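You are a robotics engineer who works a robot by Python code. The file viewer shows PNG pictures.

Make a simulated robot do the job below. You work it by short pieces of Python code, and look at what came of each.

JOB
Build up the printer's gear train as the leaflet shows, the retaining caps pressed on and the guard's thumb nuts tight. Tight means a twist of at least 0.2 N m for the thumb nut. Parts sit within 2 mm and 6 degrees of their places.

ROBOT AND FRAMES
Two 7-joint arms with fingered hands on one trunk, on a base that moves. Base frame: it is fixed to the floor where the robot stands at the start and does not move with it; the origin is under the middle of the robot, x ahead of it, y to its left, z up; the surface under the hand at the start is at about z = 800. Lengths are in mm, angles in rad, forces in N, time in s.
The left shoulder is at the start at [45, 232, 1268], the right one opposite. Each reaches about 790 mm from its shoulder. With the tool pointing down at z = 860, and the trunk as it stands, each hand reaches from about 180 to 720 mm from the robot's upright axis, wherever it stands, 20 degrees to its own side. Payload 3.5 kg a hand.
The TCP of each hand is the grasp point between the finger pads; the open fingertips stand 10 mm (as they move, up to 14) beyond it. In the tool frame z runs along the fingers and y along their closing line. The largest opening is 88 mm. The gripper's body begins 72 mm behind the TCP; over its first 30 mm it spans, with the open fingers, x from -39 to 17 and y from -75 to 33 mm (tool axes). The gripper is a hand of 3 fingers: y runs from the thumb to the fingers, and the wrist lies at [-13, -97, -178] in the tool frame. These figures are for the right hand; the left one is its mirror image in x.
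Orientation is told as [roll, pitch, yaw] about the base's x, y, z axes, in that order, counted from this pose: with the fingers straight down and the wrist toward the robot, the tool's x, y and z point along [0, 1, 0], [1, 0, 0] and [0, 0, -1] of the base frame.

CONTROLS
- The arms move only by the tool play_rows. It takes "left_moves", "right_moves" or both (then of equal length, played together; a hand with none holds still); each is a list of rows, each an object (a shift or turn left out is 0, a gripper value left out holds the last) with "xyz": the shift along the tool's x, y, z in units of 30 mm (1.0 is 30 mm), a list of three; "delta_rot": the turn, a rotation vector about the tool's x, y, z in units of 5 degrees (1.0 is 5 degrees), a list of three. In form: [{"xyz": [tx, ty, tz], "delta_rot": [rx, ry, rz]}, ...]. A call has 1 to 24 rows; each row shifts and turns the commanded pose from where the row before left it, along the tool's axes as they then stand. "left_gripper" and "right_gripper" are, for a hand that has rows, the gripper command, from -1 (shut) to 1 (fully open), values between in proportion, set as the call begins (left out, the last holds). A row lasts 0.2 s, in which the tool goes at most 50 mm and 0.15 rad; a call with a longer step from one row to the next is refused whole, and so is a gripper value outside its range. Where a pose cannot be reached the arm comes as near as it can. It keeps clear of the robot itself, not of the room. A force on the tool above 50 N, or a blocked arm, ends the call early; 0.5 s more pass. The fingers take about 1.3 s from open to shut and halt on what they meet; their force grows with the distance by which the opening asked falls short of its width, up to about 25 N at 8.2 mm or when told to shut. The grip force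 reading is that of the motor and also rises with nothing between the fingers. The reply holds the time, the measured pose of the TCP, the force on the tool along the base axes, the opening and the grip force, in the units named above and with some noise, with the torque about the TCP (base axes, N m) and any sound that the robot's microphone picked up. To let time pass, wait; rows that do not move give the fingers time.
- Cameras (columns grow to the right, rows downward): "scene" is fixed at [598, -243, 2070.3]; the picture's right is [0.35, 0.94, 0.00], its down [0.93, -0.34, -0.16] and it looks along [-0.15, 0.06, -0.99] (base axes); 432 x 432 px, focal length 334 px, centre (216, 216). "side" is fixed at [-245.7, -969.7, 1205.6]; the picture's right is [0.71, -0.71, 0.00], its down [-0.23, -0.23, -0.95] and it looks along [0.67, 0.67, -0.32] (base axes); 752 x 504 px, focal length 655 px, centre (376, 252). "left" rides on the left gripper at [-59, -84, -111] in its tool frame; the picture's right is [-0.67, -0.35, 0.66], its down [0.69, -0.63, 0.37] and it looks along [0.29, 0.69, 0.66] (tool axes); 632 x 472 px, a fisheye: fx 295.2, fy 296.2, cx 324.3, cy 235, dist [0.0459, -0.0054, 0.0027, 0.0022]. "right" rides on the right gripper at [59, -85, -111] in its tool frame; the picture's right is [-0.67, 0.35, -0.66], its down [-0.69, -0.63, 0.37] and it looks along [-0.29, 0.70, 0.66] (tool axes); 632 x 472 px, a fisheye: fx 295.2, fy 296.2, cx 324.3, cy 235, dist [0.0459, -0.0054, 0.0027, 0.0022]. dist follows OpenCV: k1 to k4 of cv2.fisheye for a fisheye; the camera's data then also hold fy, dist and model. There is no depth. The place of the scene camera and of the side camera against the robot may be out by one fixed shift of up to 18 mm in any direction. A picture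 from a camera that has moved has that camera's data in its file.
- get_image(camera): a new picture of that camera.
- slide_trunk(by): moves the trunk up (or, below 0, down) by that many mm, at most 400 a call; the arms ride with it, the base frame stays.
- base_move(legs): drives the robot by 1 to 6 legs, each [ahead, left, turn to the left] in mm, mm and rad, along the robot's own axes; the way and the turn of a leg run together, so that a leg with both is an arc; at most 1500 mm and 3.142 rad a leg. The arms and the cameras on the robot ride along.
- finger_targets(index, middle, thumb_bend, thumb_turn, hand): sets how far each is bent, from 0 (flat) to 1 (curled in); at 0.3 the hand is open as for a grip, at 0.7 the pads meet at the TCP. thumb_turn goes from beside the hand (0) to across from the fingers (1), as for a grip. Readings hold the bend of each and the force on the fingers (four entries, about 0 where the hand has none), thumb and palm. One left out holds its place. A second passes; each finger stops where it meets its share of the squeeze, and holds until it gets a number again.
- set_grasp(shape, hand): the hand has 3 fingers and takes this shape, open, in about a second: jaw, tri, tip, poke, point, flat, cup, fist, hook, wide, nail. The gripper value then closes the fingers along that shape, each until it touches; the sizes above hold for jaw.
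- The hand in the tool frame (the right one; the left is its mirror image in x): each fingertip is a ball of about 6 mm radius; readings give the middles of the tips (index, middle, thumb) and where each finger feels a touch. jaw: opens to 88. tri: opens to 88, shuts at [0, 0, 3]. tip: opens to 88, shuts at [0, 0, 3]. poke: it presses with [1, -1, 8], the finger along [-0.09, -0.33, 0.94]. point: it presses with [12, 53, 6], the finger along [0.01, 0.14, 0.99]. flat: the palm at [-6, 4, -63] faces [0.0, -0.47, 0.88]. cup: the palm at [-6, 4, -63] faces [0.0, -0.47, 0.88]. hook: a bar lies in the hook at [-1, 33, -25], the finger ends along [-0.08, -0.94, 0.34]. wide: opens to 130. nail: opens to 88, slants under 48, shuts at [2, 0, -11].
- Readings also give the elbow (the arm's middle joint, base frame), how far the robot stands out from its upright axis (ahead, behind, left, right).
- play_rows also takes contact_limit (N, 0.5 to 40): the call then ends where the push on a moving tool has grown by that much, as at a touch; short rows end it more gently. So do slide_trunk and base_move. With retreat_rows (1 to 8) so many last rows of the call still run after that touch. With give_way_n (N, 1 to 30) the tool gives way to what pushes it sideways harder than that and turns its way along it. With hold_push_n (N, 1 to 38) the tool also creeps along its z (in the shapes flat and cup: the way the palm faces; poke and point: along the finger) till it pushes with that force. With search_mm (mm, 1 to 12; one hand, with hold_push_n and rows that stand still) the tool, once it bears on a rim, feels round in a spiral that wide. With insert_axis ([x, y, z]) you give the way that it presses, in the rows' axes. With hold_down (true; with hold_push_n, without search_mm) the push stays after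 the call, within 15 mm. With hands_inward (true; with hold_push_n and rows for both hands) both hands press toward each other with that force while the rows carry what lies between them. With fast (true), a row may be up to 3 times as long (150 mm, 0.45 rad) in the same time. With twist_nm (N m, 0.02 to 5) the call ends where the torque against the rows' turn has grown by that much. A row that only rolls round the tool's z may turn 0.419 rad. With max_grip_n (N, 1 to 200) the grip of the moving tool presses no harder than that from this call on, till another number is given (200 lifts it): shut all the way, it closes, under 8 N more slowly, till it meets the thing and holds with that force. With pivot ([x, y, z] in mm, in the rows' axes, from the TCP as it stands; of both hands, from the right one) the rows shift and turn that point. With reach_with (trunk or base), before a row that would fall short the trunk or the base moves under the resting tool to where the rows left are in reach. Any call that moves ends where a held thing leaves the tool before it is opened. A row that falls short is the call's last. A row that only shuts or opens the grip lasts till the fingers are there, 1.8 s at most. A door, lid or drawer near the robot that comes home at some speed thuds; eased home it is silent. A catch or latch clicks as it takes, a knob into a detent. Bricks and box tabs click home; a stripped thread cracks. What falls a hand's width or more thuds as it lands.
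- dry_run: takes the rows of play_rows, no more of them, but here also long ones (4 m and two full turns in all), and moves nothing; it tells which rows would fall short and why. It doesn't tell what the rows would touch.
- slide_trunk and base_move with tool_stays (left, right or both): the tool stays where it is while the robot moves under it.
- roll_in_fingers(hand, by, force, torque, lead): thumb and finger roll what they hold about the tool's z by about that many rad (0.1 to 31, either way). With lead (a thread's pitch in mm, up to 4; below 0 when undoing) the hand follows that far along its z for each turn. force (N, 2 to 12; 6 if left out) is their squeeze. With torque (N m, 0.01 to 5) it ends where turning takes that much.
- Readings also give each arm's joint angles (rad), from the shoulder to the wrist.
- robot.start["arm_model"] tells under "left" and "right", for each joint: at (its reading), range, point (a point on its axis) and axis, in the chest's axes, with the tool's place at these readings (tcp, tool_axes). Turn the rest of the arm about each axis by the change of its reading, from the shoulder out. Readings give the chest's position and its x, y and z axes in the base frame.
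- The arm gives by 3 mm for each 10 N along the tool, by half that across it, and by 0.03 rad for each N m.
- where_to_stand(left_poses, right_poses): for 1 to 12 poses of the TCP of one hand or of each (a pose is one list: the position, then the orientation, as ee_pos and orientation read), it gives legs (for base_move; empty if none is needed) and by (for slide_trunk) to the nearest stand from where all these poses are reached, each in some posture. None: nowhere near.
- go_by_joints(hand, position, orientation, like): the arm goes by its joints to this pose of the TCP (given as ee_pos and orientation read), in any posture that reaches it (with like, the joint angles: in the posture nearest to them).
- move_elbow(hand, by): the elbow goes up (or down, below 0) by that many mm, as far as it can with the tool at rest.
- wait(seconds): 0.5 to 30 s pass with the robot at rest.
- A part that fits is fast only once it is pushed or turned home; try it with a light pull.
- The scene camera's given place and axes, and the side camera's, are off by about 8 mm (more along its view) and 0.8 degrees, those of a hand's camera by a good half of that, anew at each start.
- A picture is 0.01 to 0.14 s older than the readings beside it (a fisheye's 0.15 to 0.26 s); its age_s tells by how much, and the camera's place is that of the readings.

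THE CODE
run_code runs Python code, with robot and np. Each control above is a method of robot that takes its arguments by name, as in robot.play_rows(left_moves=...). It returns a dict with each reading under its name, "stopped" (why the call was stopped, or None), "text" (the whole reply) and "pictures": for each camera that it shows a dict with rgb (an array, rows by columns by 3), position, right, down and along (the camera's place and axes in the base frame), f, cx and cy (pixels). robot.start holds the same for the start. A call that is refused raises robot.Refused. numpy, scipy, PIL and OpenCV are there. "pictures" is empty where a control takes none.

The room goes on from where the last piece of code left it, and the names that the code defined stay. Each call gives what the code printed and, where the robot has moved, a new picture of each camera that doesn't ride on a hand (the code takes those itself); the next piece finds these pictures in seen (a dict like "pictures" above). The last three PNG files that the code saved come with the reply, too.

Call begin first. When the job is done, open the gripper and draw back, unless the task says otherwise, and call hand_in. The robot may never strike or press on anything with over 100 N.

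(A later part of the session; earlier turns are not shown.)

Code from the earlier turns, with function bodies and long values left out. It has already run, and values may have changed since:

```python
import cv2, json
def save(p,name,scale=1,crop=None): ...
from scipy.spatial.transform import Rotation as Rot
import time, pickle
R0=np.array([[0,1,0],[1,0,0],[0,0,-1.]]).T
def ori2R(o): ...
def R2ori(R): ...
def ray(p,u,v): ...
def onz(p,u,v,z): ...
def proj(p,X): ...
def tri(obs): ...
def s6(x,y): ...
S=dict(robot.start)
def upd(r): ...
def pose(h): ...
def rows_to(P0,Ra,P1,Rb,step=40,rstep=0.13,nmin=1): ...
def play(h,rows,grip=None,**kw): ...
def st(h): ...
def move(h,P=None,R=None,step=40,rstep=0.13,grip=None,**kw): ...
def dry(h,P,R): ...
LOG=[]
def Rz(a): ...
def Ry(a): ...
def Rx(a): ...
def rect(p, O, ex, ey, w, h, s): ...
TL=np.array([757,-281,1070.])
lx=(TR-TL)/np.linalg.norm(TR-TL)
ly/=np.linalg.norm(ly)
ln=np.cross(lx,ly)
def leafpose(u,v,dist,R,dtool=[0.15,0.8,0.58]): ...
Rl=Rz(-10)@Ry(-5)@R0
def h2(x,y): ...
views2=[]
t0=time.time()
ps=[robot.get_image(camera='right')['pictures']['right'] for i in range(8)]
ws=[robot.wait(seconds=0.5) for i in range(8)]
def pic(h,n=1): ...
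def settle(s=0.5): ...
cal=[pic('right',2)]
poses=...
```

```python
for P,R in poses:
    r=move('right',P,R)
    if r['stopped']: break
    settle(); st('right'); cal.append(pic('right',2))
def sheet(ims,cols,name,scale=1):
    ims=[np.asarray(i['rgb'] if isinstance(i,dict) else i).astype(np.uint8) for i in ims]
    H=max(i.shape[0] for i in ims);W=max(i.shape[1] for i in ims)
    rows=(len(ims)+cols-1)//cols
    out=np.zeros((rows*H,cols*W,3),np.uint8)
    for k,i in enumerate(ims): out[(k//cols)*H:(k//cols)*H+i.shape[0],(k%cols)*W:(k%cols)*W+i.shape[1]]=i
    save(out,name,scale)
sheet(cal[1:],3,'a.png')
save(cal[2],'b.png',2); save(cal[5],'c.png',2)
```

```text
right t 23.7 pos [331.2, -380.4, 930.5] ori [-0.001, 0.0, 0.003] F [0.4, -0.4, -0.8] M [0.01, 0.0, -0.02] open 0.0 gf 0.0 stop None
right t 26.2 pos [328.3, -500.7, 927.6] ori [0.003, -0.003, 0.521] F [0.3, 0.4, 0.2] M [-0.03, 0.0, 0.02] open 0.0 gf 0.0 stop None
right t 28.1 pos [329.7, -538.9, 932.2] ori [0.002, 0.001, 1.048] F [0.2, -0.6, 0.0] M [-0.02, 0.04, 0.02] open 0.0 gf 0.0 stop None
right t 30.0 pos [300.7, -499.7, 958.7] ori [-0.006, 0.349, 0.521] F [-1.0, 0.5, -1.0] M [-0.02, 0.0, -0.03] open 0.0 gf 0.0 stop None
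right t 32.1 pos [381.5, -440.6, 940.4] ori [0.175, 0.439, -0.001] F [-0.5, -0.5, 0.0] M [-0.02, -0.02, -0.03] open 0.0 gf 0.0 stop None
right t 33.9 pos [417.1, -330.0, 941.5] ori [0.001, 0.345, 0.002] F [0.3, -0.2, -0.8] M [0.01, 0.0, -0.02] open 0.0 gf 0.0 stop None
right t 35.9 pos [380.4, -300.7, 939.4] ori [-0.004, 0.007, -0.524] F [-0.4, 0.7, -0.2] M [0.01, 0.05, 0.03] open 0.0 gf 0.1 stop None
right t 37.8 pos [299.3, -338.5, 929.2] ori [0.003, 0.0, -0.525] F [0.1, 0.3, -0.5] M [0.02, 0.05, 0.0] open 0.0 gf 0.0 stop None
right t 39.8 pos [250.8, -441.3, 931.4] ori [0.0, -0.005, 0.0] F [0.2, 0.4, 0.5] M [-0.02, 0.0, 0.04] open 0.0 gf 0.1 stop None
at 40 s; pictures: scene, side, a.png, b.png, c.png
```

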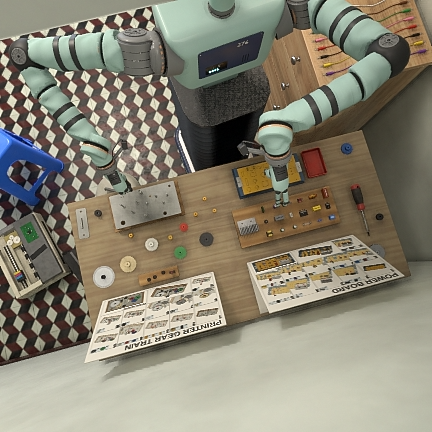

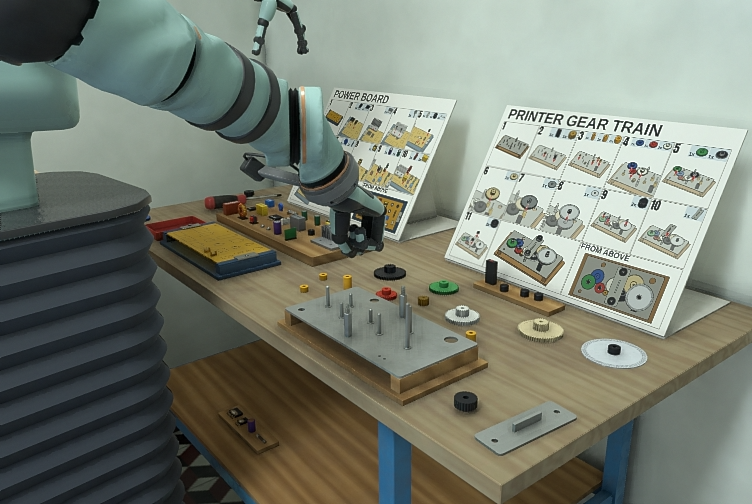

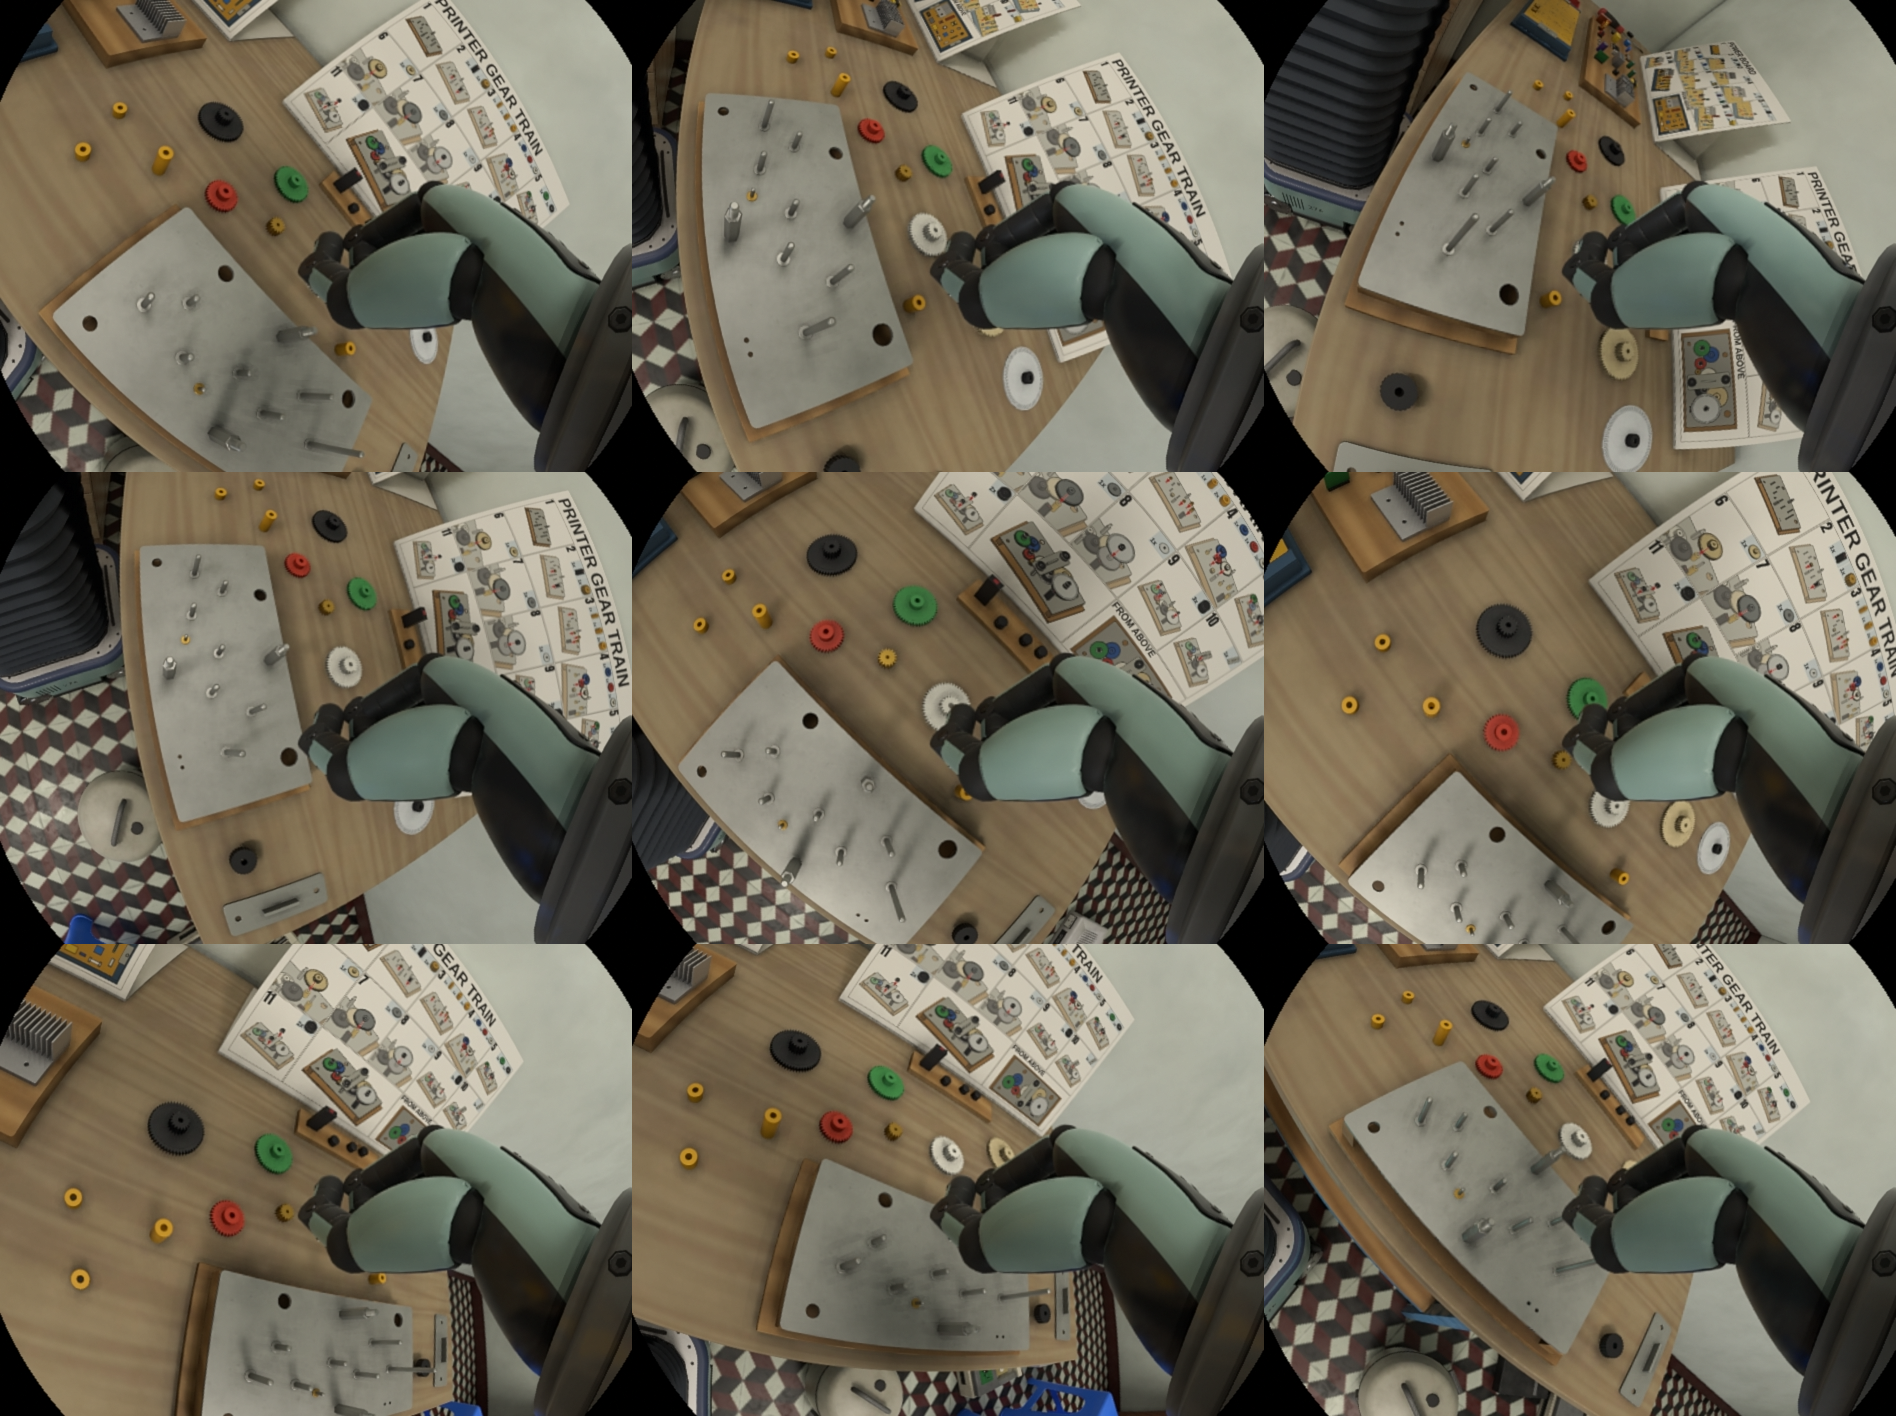

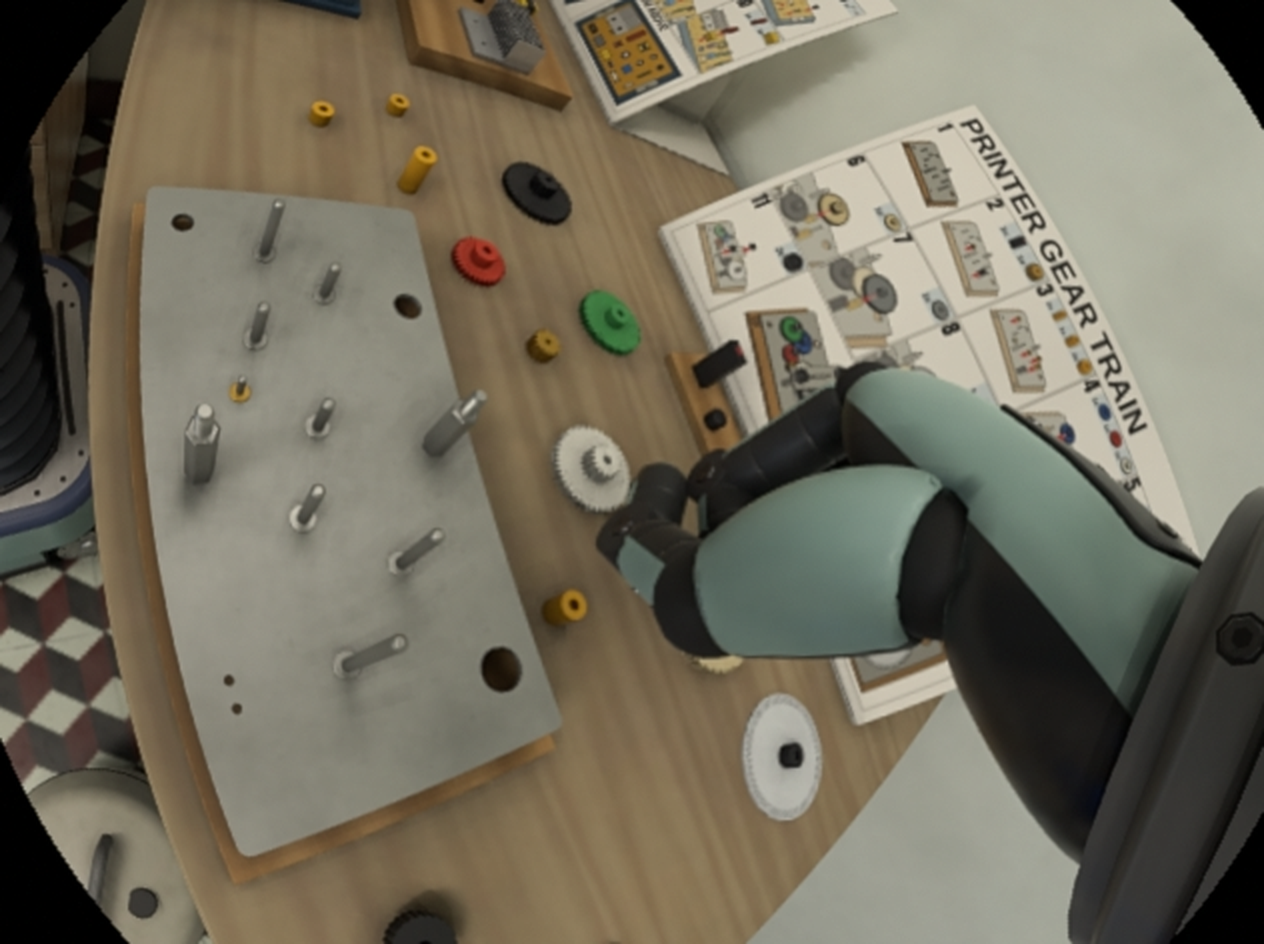

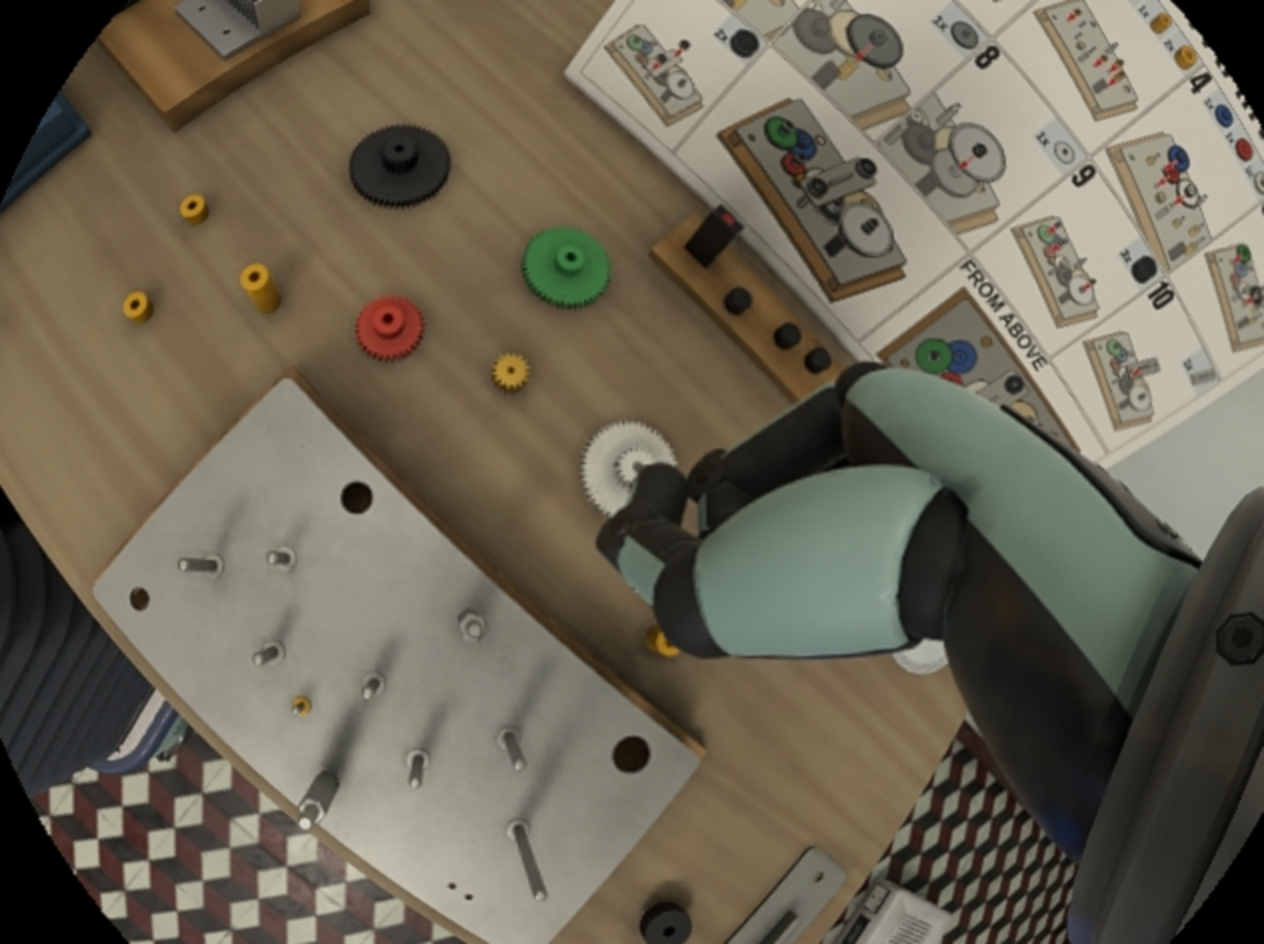

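```python
from scipy.optimize import least_squares
from scipy import ndimage as ndi
man={'hA':((182,222),(139,598),4.0),'hB':((407,306),(357,497),6),'hC':((501,669),(631,754),8),'s1':((229,680),(452,886),1.6),'s2':((237,709),(469,897),1.6),
'spA':((323,109),(134,304),2.3),'spB':((400,100),(192,205),2.3),'spL':((427,155),(255,276),2.3),'red':((486,250),(388,318),2.3),'green':((620,313),(571,257),2.3),'brass':((547,341),(511,370),1.5)}
PT={}
for k,(a,b,r) in man.items():
    X,e=tri([(cal[2],*h2(*a)),(cal[5],*h2(*b))]); PT[k]=(X,r); print(k,X,e)
X=onz(cal[2],*h2(574,604),818); PT['spM']=(X,2.3)
EX=np.array([0,-1.,0]);EY=np.array([-1.,0,0])   # picture up = +x, right = -y
def patch(p,X,half,s,ex=EX,ey=EY):
    return rect(p,np.array(X)-half*ex-half*ey,ex,ey,2*half,2*half,s)
sheet([patch(p,PT[k][0],12,6) for k in PT for p in cal],len(cal),'a.png')
```

```text
hA [ 261.15 -300.94  829.72] [array([-0.3, -0.5]), array([ 0.6, -0.1])]
hB [ 356.22 -352.4   829.68] [array([-0.2, -0.2]), array([ 0.3, -0. ])]
hC [ 334.11 -514.59  830.25] [array([-0.2, -0.1]), array([ 0.2, -0. ])]
s1 [ 239.6  -480.6   831.21] [array([-0.5, -0.4]), array([ 0.4, -0. ])]
s2 [ 238.56 -489.89  831.03] [array([-0.4, -0.3]), array([ 0.4, -0. ])]
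spA [ 353.51 -189.97  808.37] [array([-0.3, -0.6]), array([0.8, 0.1])]
spB [ 410.79 -171.29  809.53] [array([-0.1, -0.2]), array([0.4, 0.1])]
spL [ 401.52 -244.72  827.23] [array([-0.3, -0.4]), array([0.6, 0.1])]
red [ 429.99 -304.15  812.8 ] [array([-0.1, -0.1]), array([ 0.1, -0. ])]
green [ 517.15 -351.13  814.06] [array([ 0., -0.]), array([-0., -0.])]
brass [ 448.78 -366.73  810.56] [array([-0., -0.]), array([ 0., -0.])]
at 40 s; pictures: a.png
```

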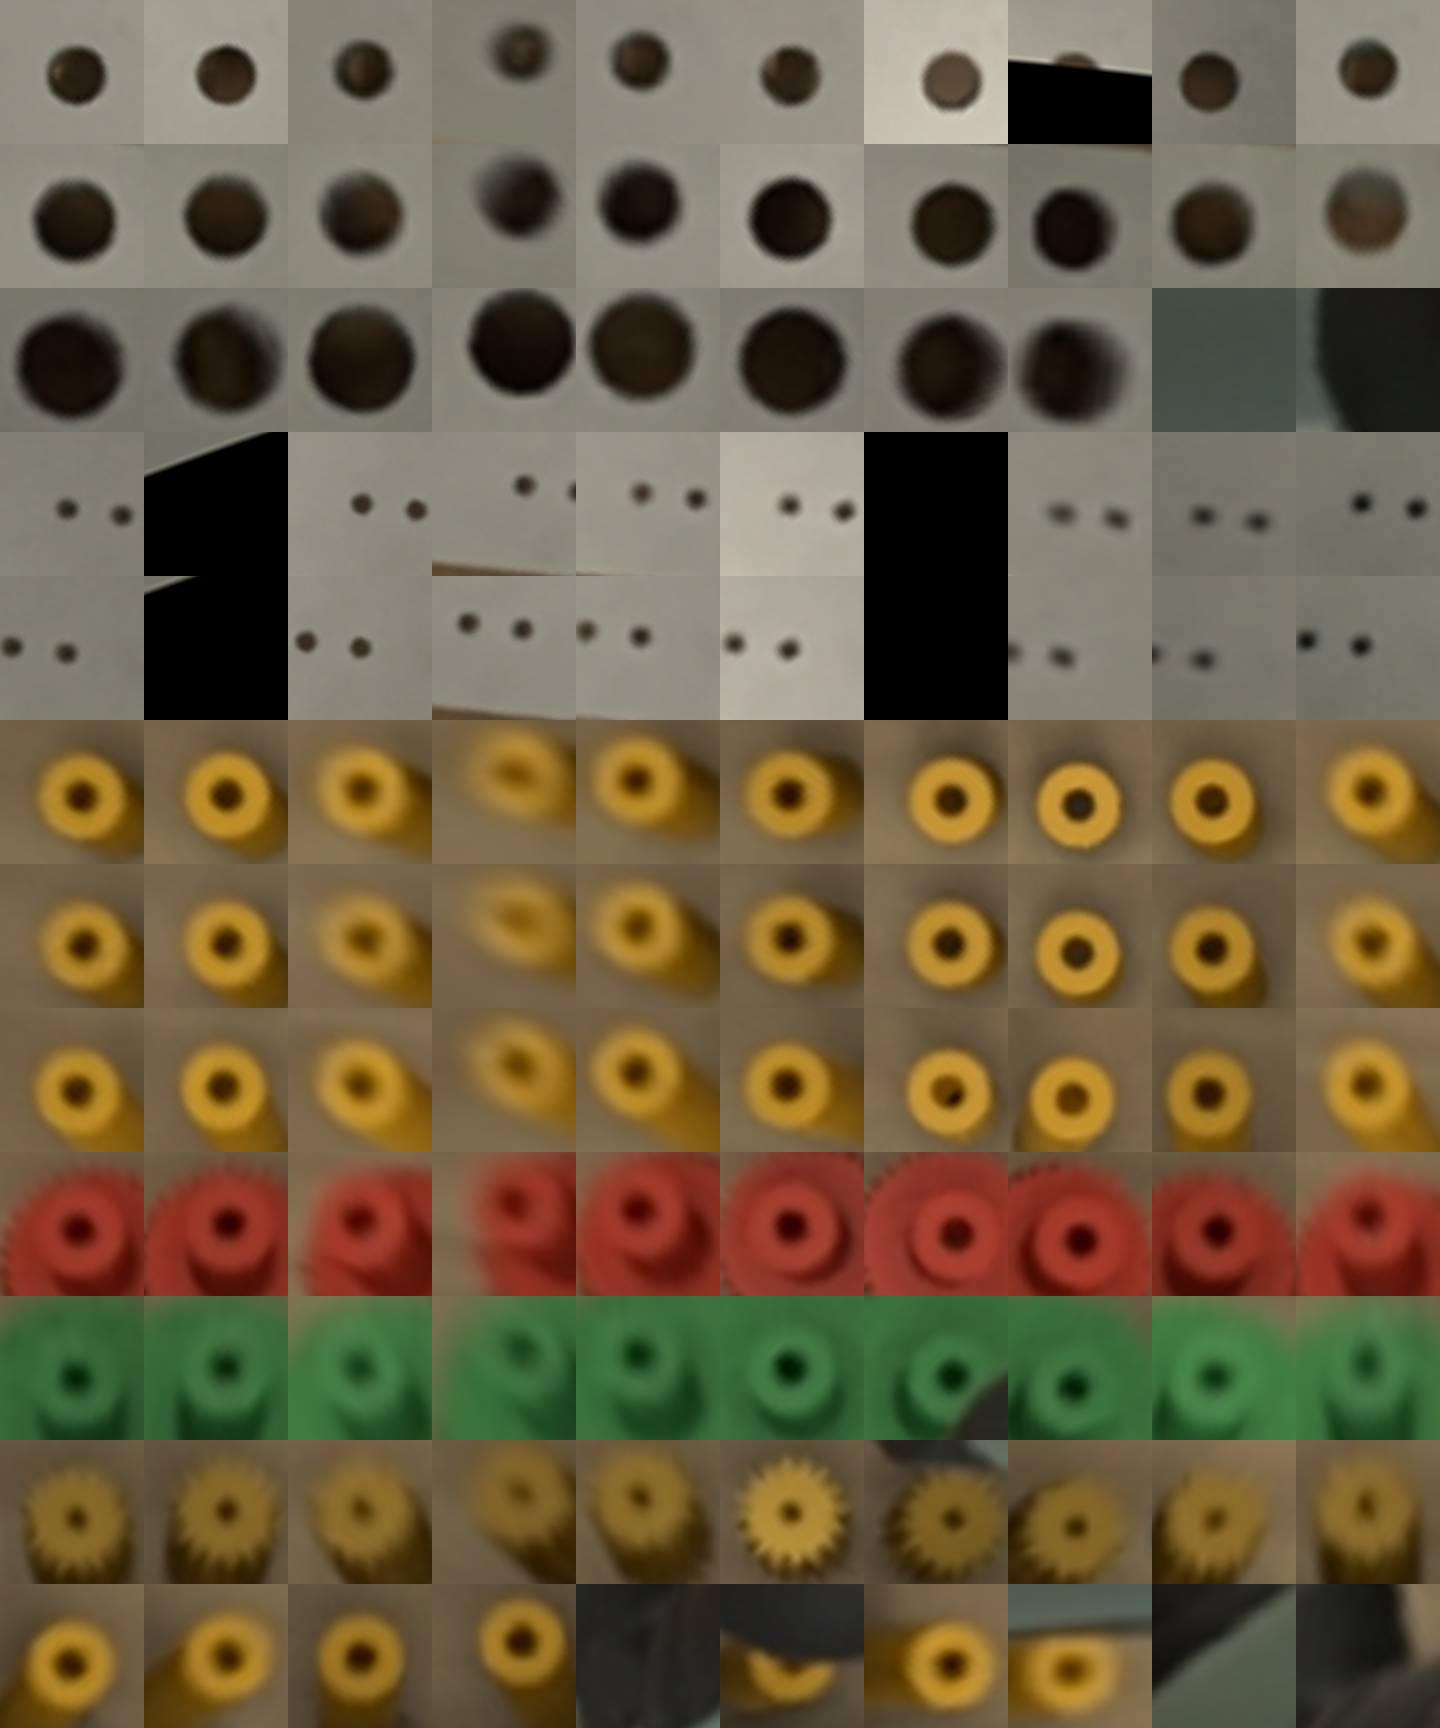

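```python
def gray(a): return cv2.cvtColor(np.asarray(a).astype(np.uint8),cv2.COLOR_RGB2GRAY).astype(np.float32)
def subpk(m,i,j):
    def f(a,b,c): 
        d=a-2*b+c; return 0 if abs(d)<1e-12 else 0.5*(a-c)/d
    return j+f(m[i,j-1],m[i,j],m[i,j+1]), i+f(m[i-1,j],m[i,j],m[i+1,j])
def blob(p,X,r,search=4.5,s=6,ex=EX,ey=EY,sign=1):
    half=search+3*r+3
    g=gray(patch(p,X,half,s,ex,ey))
    L=sign*ndi.gaussian_laplace(g,r*s/1.4)*(r*s/1.4)**2
    yy,xx=np.mgrid[:g.shape[0],:g.shape[1]]
    M=np.where(np.hypot(xx-half*s,yy-half*s)<search*s,L,-1e9)
    i,j=np.unravel_index(M.argmax(),M.shape)
    if L[i,j]<L[i-1:i+2,j-1:j+2].max(): return None
    x,y=subpk(L,i,j)
    Y=np.array(X)+(x/s-half)*ex+(y/s-half)*ey
    return proj(p,Y),L[i,j],Y
bad={'hA':[3,7],'hB':[2,3,9,7,8],'hC':[1,3,6,7,8,9,0],'s1':[1,6],'s2':[1,6],'spA':[3],'spB':[3],'spL':[3,6],'red':[3],'green':[3,6],'brass':[3],'spM':[4,5,7,8,9]}
OBS=[];X0={}
for k,(X,r) in PT.items():
    for i,p in enumerate(cal):
        if i in bad[k]: continue
        b=blob(p,X,r*(1.2 if k[0]=='h' else 1),search=5 if k[0]!='s' or k[1]=='p' else 4.4)
        if b is None or b[1]<5: print('miss',k,i); continue
        OBS.append((p['id'],k,b[0],0.5 if k[0]=='h' else 1)); X0[k]=X
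# leaflet features
handmask=np.zeros((472,632),np.uint8)
cv2.fillPoly(handmask,[np.array([(290,265),(315,225),(345,218),(425,175),(520,200),(632,240),(632,472),(525,472),(460,335),(320,340)])],1)
yy,xx=np.mgrid[:472,:632]; okmask=((handmask==0)&(np.hypot(xx-324.3,yy-235)<325)); okmask[:4]=0;okmask[-4:]=0;okmask[:,:4]=0
LO=TL+5*ln
def leafimg(p,s=2):
    g=gray(rect(p,LO,lx,ly,410,300,s)); q=dict(p); q['rgb']=okmask.astype(np.uint8)*255
    return g,rect(q,LO,lx,ly,410,300,s)>250
def leafobs(ref,plist,tag,sr=16):
    g0,m0=leafimg(ref); g0=cv2.GaussianBlur(g0,(0,0),1.5); out=[];XX={}
    mm=cv2.erode(m0.astype(np.uint8),np.ones((50,50),np.uint8),borderValue=0); mm[:45]=0;mm[-45:]=0;mm[:,:45]=0;mm[:,-45:]=0
    cs=cv2.goodFeaturesToTrack(g0,40,0.05,45,mask=mm,blockSize=15).reshape(-1,2).astype(int)
    for p in plist:
        g,m=leafimg(p)
        for n,(x,y) in enumerate(cs):
            w=22
            if not m[y-w-6:y+w+7,x-w-6:x+w+7].all(): continue
            c=cv2.matchTemplate(g[y-w-sr:y+w+sr+1,x-w-sr:x+w+sr+1],g0[y-w:y+w+1,x-w:x+w+1],cv2.TM_CCOEFF_NORMED)
            i,j=np.unravel_index(c.argmax(),c.shape)
            if c[i,j]<0.85 or min(i,j)<1 or max(i,j)>2*sr-1: continue
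            a,b=subpk(c,i,j); k=f'{tag}{n}'
            out.append((p['id'],k,proj(p,LO+(x+a-sr)/2*lx+(y+b-sr)/2*ly),1)); XX[k]=LO+x/2*lx+y/2*ly
    return out,XX
allv=LOG[:7]+cal
for ref,tag in [(LOG[0],'La'),(LOG[4],'Lb')]:
    o,XX=leafobs(ref,allv,tag); OBS+=o; X0.update(XX)
from collections import Counter
cnt=Counter(o[1] for o in OBS); OBS=[o for o in OBS if cnt[o[1]]>=3]
print(len(OBS),Counter(o[0] for o in OBS))
def corr(p,e,d=None):
    q=dict(p); M=np.stack([p['right'],p['down'],p['along']],1)
    U,_,Vt=np.linalg.svd(M); M=U@Vt
    pos=np.array(p['position'])+M@e[:3]; M=M@Rot.from_rotvec(e[3:6]/1000).as_matrix()
    if d is not None: pos=pos+d[:3]; M=Rot.from_rotvec(d[3:]/1000).as_matrix()@M
    q['position']=pos; q['right'],q['down'],q['along']=M.T
    return q
def BA(OBS,X0,sp=0.4,sr=1.0,fixX={},src=None):
    src=src or (lambda p:p)
    ks=sorted({o[1] for o in OBS}-set(fixX)); vs=sorted({o[0] for o in OBS})
    byv={v:[o for o in OBS if o[0]==v] for v in vs}; ki={k:i for i,k in enumerate(ks)}
    base={v:src(LOG[v]) for v in vs}
    def f(x,raw=False):
        e=x[:6]; D=x[6:6+6*len(vs)].reshape(-1,6); X=x[6+6*len(vs):].reshape(-1,3); r=[]
        for n,v in enumerate(vs):
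            q=corr(base[v],e,D[n]); O=byv[v]
            pr=proj(q,np.array([X[ki[o[1]]] if o[1] in ki else fixX[o[1]] for o in O]))
            r.append(((pr-np.array([o[2] for o in O]))*np.array([o[3] for o in O])[:,None]/0.2).ravel())
        r=np.concatenate(r)
        if raw: return r*0.2
        return np.concatenate([r,(D/np.array([sp]*3+[sr]*3)).ravel(),e/np.array([4,4,4,8,8,8])])
    x0=np.concatenate([np.zeros(6+6*len(vs))]+[X0[k] for k in ks])
    s=least_squares(f,x0,loss='soft_l1',f_scale=2,x_scale='jac',max_nfev=60)
    C=np.linalg.inv(s.jac.T@s.jac); x=s.x
    print('e',x[:6],'sd',np.sqrt(np.diag(C))[:6],'rms px',np.sqrt(np.mean(f(x,True)**2)),'med',np.median(abs(f(x,True))))
    D=x[6:6+6*len(vs)].reshape(-1,6); print('D std',D.std(0))
    return x[:6],dict(zip(vs,D)),dict(zip(ks,x[6+6*len(vs):].reshape(-1,3)))
t0=time.time(); eR,DV,XP=BA(OBS,X0); print(time.time()-t0)
for k in PT: print(k,XP[k])
for v in DV: print(v,DV[v])
```

```text
miss s1 3
667 Counter({16: 67, 7: 59, 0: 55, 1: 54, 12: 51, 11: 44, 2: 43, 3: 42, 4: 40, 8: 39, 15: 39, 9: 37, 13: 32, 5: 25, 6: 22, 14: 15, 10: 3})
e [-0.31 -4.85  6.87 -4.9  -2.71  5.29] sd [0.53 0.5  0.61 0.82 0.77 0.8 ] rms px 0.1178883499314599 med 0.028896835353137362
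D std [0.45 0.45 0.49 1.07 0.48 1.82]
65.35439467430115
hA [ 267.31 -300.19  829.75]
hB [ 360.02 -350.99  829.67]
hC [ 337.55 -510.13  829.15]
s1 [ 244.97 -476.12  829.87]
s2 [ 243.96 -485.08  829.87]
spA [ 358.47 -191.78  808.96]
spB [ 414.75 -173.27  809.15]
spL [ 404.77 -245.21  827.01]
red [ 432.27 -304.8   814.22]
green [ 517.59 -350.73  814.33]
brass [ 450.86 -365.77  810.99]
spM [ 391.57 -501.6   817.01]
0 [-0.85  0.38  0.86  0.36  0.13  0.06]
1 [ 0.05  0.35  0.79 -0.65 -0.09 -0.05]
2 [ 0.33 -0.04  0.39 -0.88 -0.41  1.46]
3 [ 0.12  0.03  0.06  0.97 -0.5  -1.5 ]
4 [-0.75 -0.12 -0.16  0.91  0.13 -0.81]
5 [ 0.15  0.36 -0.79  0.08  0.57  0.55]
6 [ 0.18 -0.56 -0.78  0.54 -0.47  0.33]
7 [-0.26  0.41 -0.2  -0.15  0.33  1.3 ]
8 [-0.29  0.32 -0.71  0.67 -0.1  -0.54]
9 [ 0.46 -0.33 -0.16 -1.52 -0.44 -0.15]
10 [-0.09  0.56  0.24  3.63  0.61 -6.68]
11 [ 0.26 -0.88  0.39 -0.29  0.16 -0.17]
12 [-0.38 -0.2   0.02  0.03  0.4   0.3 ]
13 [ 0.38  0.21  0.25 -0.32  0.7   1.3 ]
14 [ 0.02 -0.38  0.43 -0.45 -0.32  0.1 ]
15 [ 1.01 -0.93 -0.46 -0.27  1.2   1.56]
16 [-0.4   0.33 -0.23 -0.02 -0.43 -0.89]
at 40 s; pictures: none, as the robot has not moved
```

```python
OBS=[o for o in OBS if o[0]!=10]
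# mean nominal mount in the tool frame
Ms=np.array([q['R'].T@np.stack([q['right'],q['down'],q['along']],1) for q in LOG]); U,_,Vt=np.linalg.svd(Ms.mean(0)); MR0=U@Vt
CR0=np.mean([q['R'].T@(q['position']-q['P']) for q in LOG],0); print(CR0,MR0)
A=[]
for v in DV:
    if v==10: continue
    q=LOG[v]; dp=q['P']+q['R']@CR0-q['position']; dr=Rot.from_matrix(q['R']@MR0@np.stack([q['right'],q['down'],q['along']],1).T).as_rotvec()*1000
    A.append(np.concatenate([dp,dr,DV[v]]))
A=np.array(A); print(A[:,:6].std(0),A[:,6:].std(0),[round(np.corrcoef(A[:,i],A[:,6+i])[0,1],2) for i in range(6)])
CV={v:corr(LOG[v],eR,DV[v] if v!=10 else None) for v in DV}
c2,c5,c0=CV[9],CV[12],CV[7]
pins={'green':((279,203),(184,565),(141,459)),'blue':((336,268),(271,558),(230,476)),'red':((264,307),(258,659),(201,577)),'motor':((242,380),(297,710),(226,649)),'white':((329,403),(367,694),(314,626)),'black':((319,490),(415,781),(366,719)),'beige':((437,535),(519,764),(475,693)),'grey':((400,641),(541,895),(519,817)),'postN':((205,411),(305,823),(254,747)),'postF':((481,397),(475,631),(443,551))}
PIN={}
for k,v in pins.items():
    X,e=tri([(c,*h2(*a)) for c,a in zip((c2,c5,c0),v)]); PIN[k]=X; print(k,X,e)
ims=[]
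for k,X in PIN.items():
    for v in (7,8,9,11,12,15,16):
        c=CV[v]; d=X-c['position']; ex=np.cross(d,[0,0,1.]); ex/=np.linalg.norm(ex)
        im=rect(c,np.array([X[0],X[1],X[2]+8])-10*ex,ex,[0,0,-1.],20,X[2]+8-824,6)
        im[:,60]=(im[:,60]*0.5+np.array([127,0,0])); im[48,:]=(im[48,:]*0.5+np.array([127,0,0]))
        ims.append(im)
sheet(ims,14,'a.png')
```

```text
[  59.22  -84.82 -110.15] [[-0.67 -0.69 -0.29]
 [ 0.35 -0.63  0.69]
 [-0.66  0.37  0.66]]
[0.55 0.64 0.48 1.19 0.99 1.47] [0.46 0.43 0.5  0.64 0.48 0.87] [np.float64(0.21), np.float64(0.52), np.float64(0.49), np.float64(0.74), np.float64(0.43), np.float64(0.78)]
green [ 300.21 -319.29  860.3 ] [array([0.1, 0.1]), array([-0.5, -0.3]), array([0.3, 0.5])]
blue [ 322.28 -342.43  848.79] [array([-0.2, -0.7]), array([ 0.6, -0.4]), array([-0. ,  0.8])]
red [ 288.74 -360.46  850.96] [array([-0.3, -0.1]), array([-0.1, -0.2]), array([0.4, 0.1])]
motor [ 277.86 -382.01  838.81] [array([-0.3,  0.3]), array([-0.5, -0.1]), array([ 0.6, -0.2])]
white [ 303.32 -401.12  849.42] [array([-0.6, -0.1]), array([-0.2, -0.2]), array([ 0.7, -0. ])]
black [ 287.58 -433.35  857.68] [array([-0.7,  0.3]), array([-0.2,  0.2]), array([ 0.6, -0.8])]
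beige [ 316.58 -459.33  866.52] [array([-0.6,  0.1]), array([-0.2, -0.2]), array([ 0.6, -0.1])]
grey [ 283.76 -485.68  888.53] [array([-0.4,  0.7]), array([-0.5,  0.2]), array([ 0.4, -0.9])]
postN [ 256.65 -407.63  873.26] [array([-0.8, -0.1]), array([-0.5, -0.4]), array([1.1, 0. ])]
postF [ 348.52 -418.69  873.29] [array([-0.4, -0.1]), array([-0. , -0.2]), array([0.5, 0.1])]
at 40 s; pictures: none, as the robot has not moved
```

View /workdir/runs/start0/a.png

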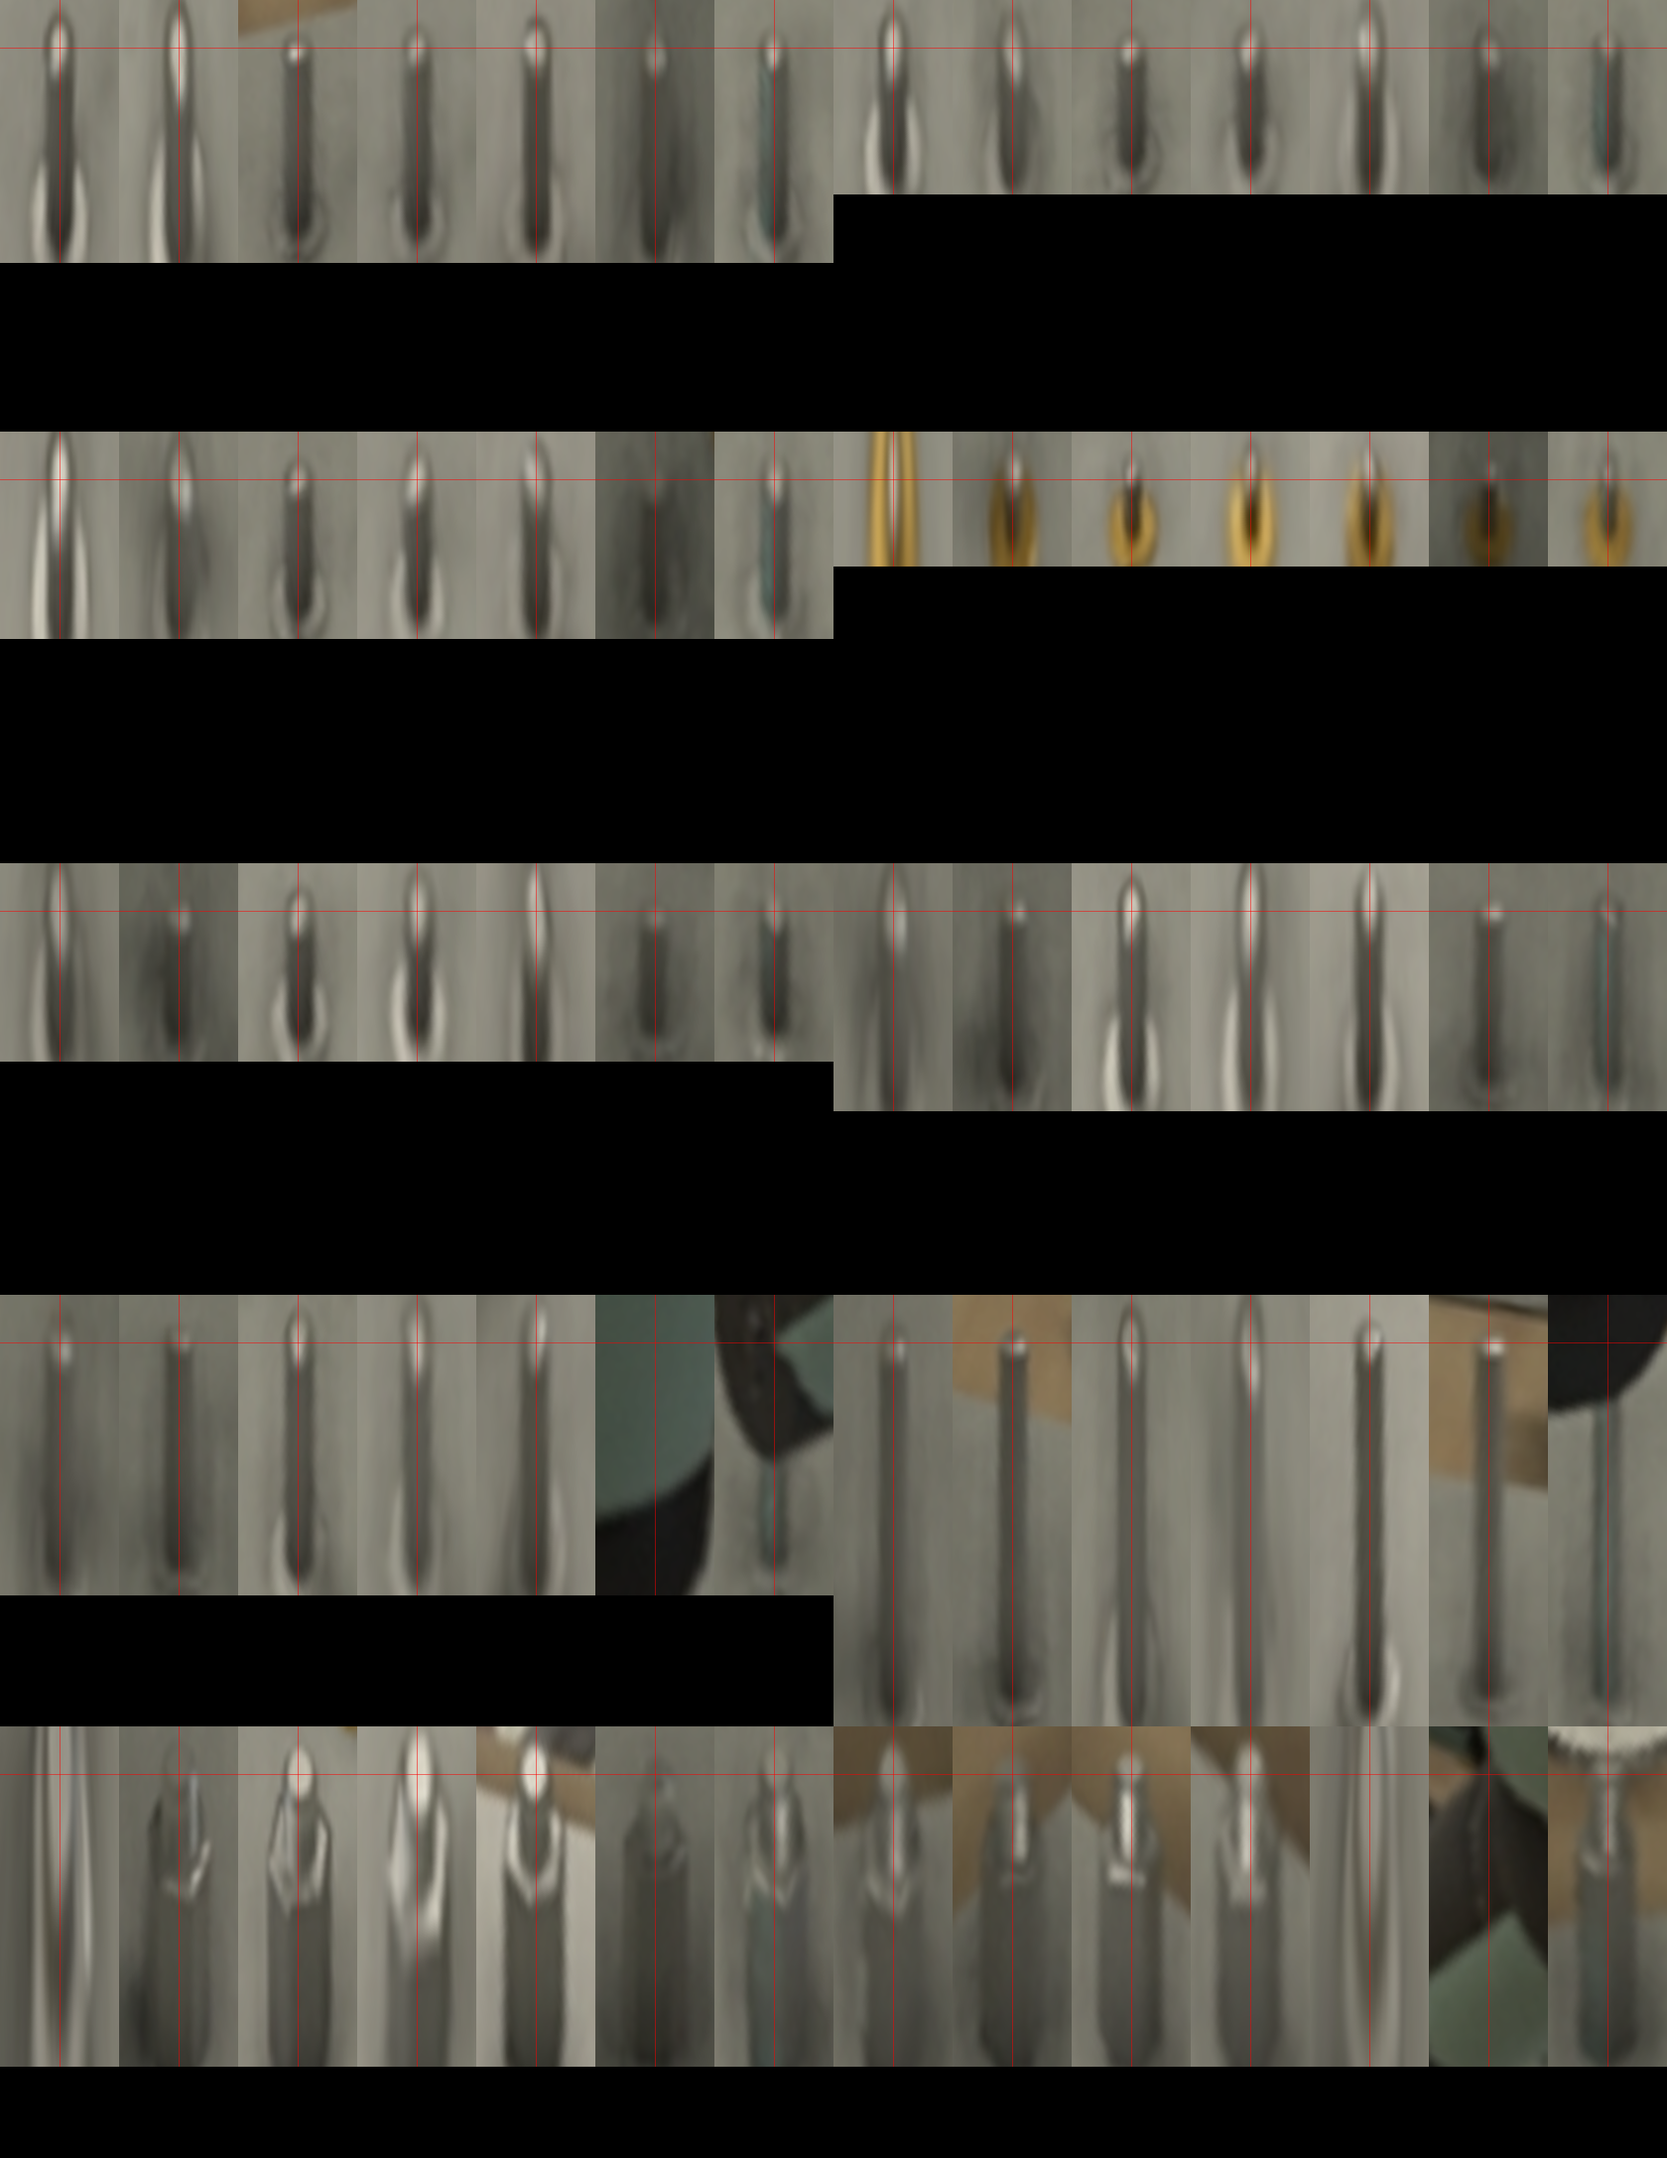

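```python
move('right',[400,-440,950],R0); settle()
ims=[];ims2=[]
def hold(h,grip,n=1,**kw): return play(h,[{'xyz':[0,0,0],'delta_rot':[0,0,0]}]*n,grip,**kw)
def g_of(mm): return mm/44-1
SH={}
for sh in ['tip','nail','tri','jaw']:
    upd(robot.set_grasp(shape=sh,hand='right')); print(sh,S['right_opening'],S['right_fingertips'])
    for o in (30,14):
        hold('right',g_of(o),3); settle(); print('  ',o,S['right_opening'],S['right_fingertips'],S['right_bend'],S['right_grasp_force'])
    p=pic('right'); SH[sh]=p
    ims.append(cv2.resize(p['rgb'][170:370,220:460],None,fx=2,fy=2,interpolation=cv2.INTER_CUBIC))
    s=pic('side'); u,v=proj(s,p['P']).astype(int); ims2.append(cv2.resize(s['rgb'][v-70:v+30,u-60:u+60],None,fx=4,fy=4,interpolation=cv2.INTER_CUBIC))
sheet(ims+ims2,4,'a.png')
```

```text
tip 82.5 [[1.5, 45.3, 3.1], [-7.0, -3.7, -40.0], [2.5, -47.2, 2.4]]
   30 30.1 [[-0.1, 21.7, 2.9], [-6.9, -3.3, -38.9], [0.4, -21.3, 1.2]] [0.56, 0.93, 0.56, 1.0] 0.1
   14 15.4 [[0.4, 13.4, 3.0], [-6.9, -3.3, -38.9], [-0.9, -14.6, 1.8]] [0.63, 0.93, 0.63, 1.0] 0.1
nail 81.6 [[-0.6, 47.0, 1.6], [-6.9, -3.3, -38.9], [0.1, -49.3, 2.5]]
   30 29.3 [[1.5, 21.5, -9.7], [-6.9, -3.3, -38.9], [0.4, -22.3, -10.7]] [0.67, 0.93, 0.48, 1.0] 0.0
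   14 14.3 [[2.1, 13.2, -11.8], [-7.1, -3.4, -40.5], [2.4, -13.4, -10.7]] [0.72, 0.93, 0.5, 1.0] 0.0
tri 80.0 [[7.0, 48.1, 3.0], [-7.8, 44.3, 4.0], [1.1, -48.1, 1.6]]
   30 28.7 [[6.6, 21.1, 4.3], [-8.0, 19.9, 3.1], [0.3, -20.9, 3.3]] [0.56, 0.57, 0.57, 1.0] 0.0
   14 15.5 [[5.8, 12.8, 3.3], [-7.6, 12.8, 2.6], [0.4, -12.9, 2.1]] [0.63, 0.64, 0.63, 1.0] 0.2
jaw 81.7 [[5.1, 47.4, 2.9], [-8.8, 49.0, 4.2], [0.1, -48.7, 2.1]]
   30 27.6 [[5.4, 20.6, 4.0], [-8.8, 21.1, 3.9], [-0.4, -21.3, 2.9]] [0.56, 0.56, 0.57, 1.0] 0.1
   14 12.1 [[4.7, 12.4, 4.0], [-9.0, 11.5, 3.0], [-0.5, -14.1, 3.0]] [0.64, 0.64, 0.65, 1.0] 0.1
at 63 s; pictures: scene, side, a.png
```

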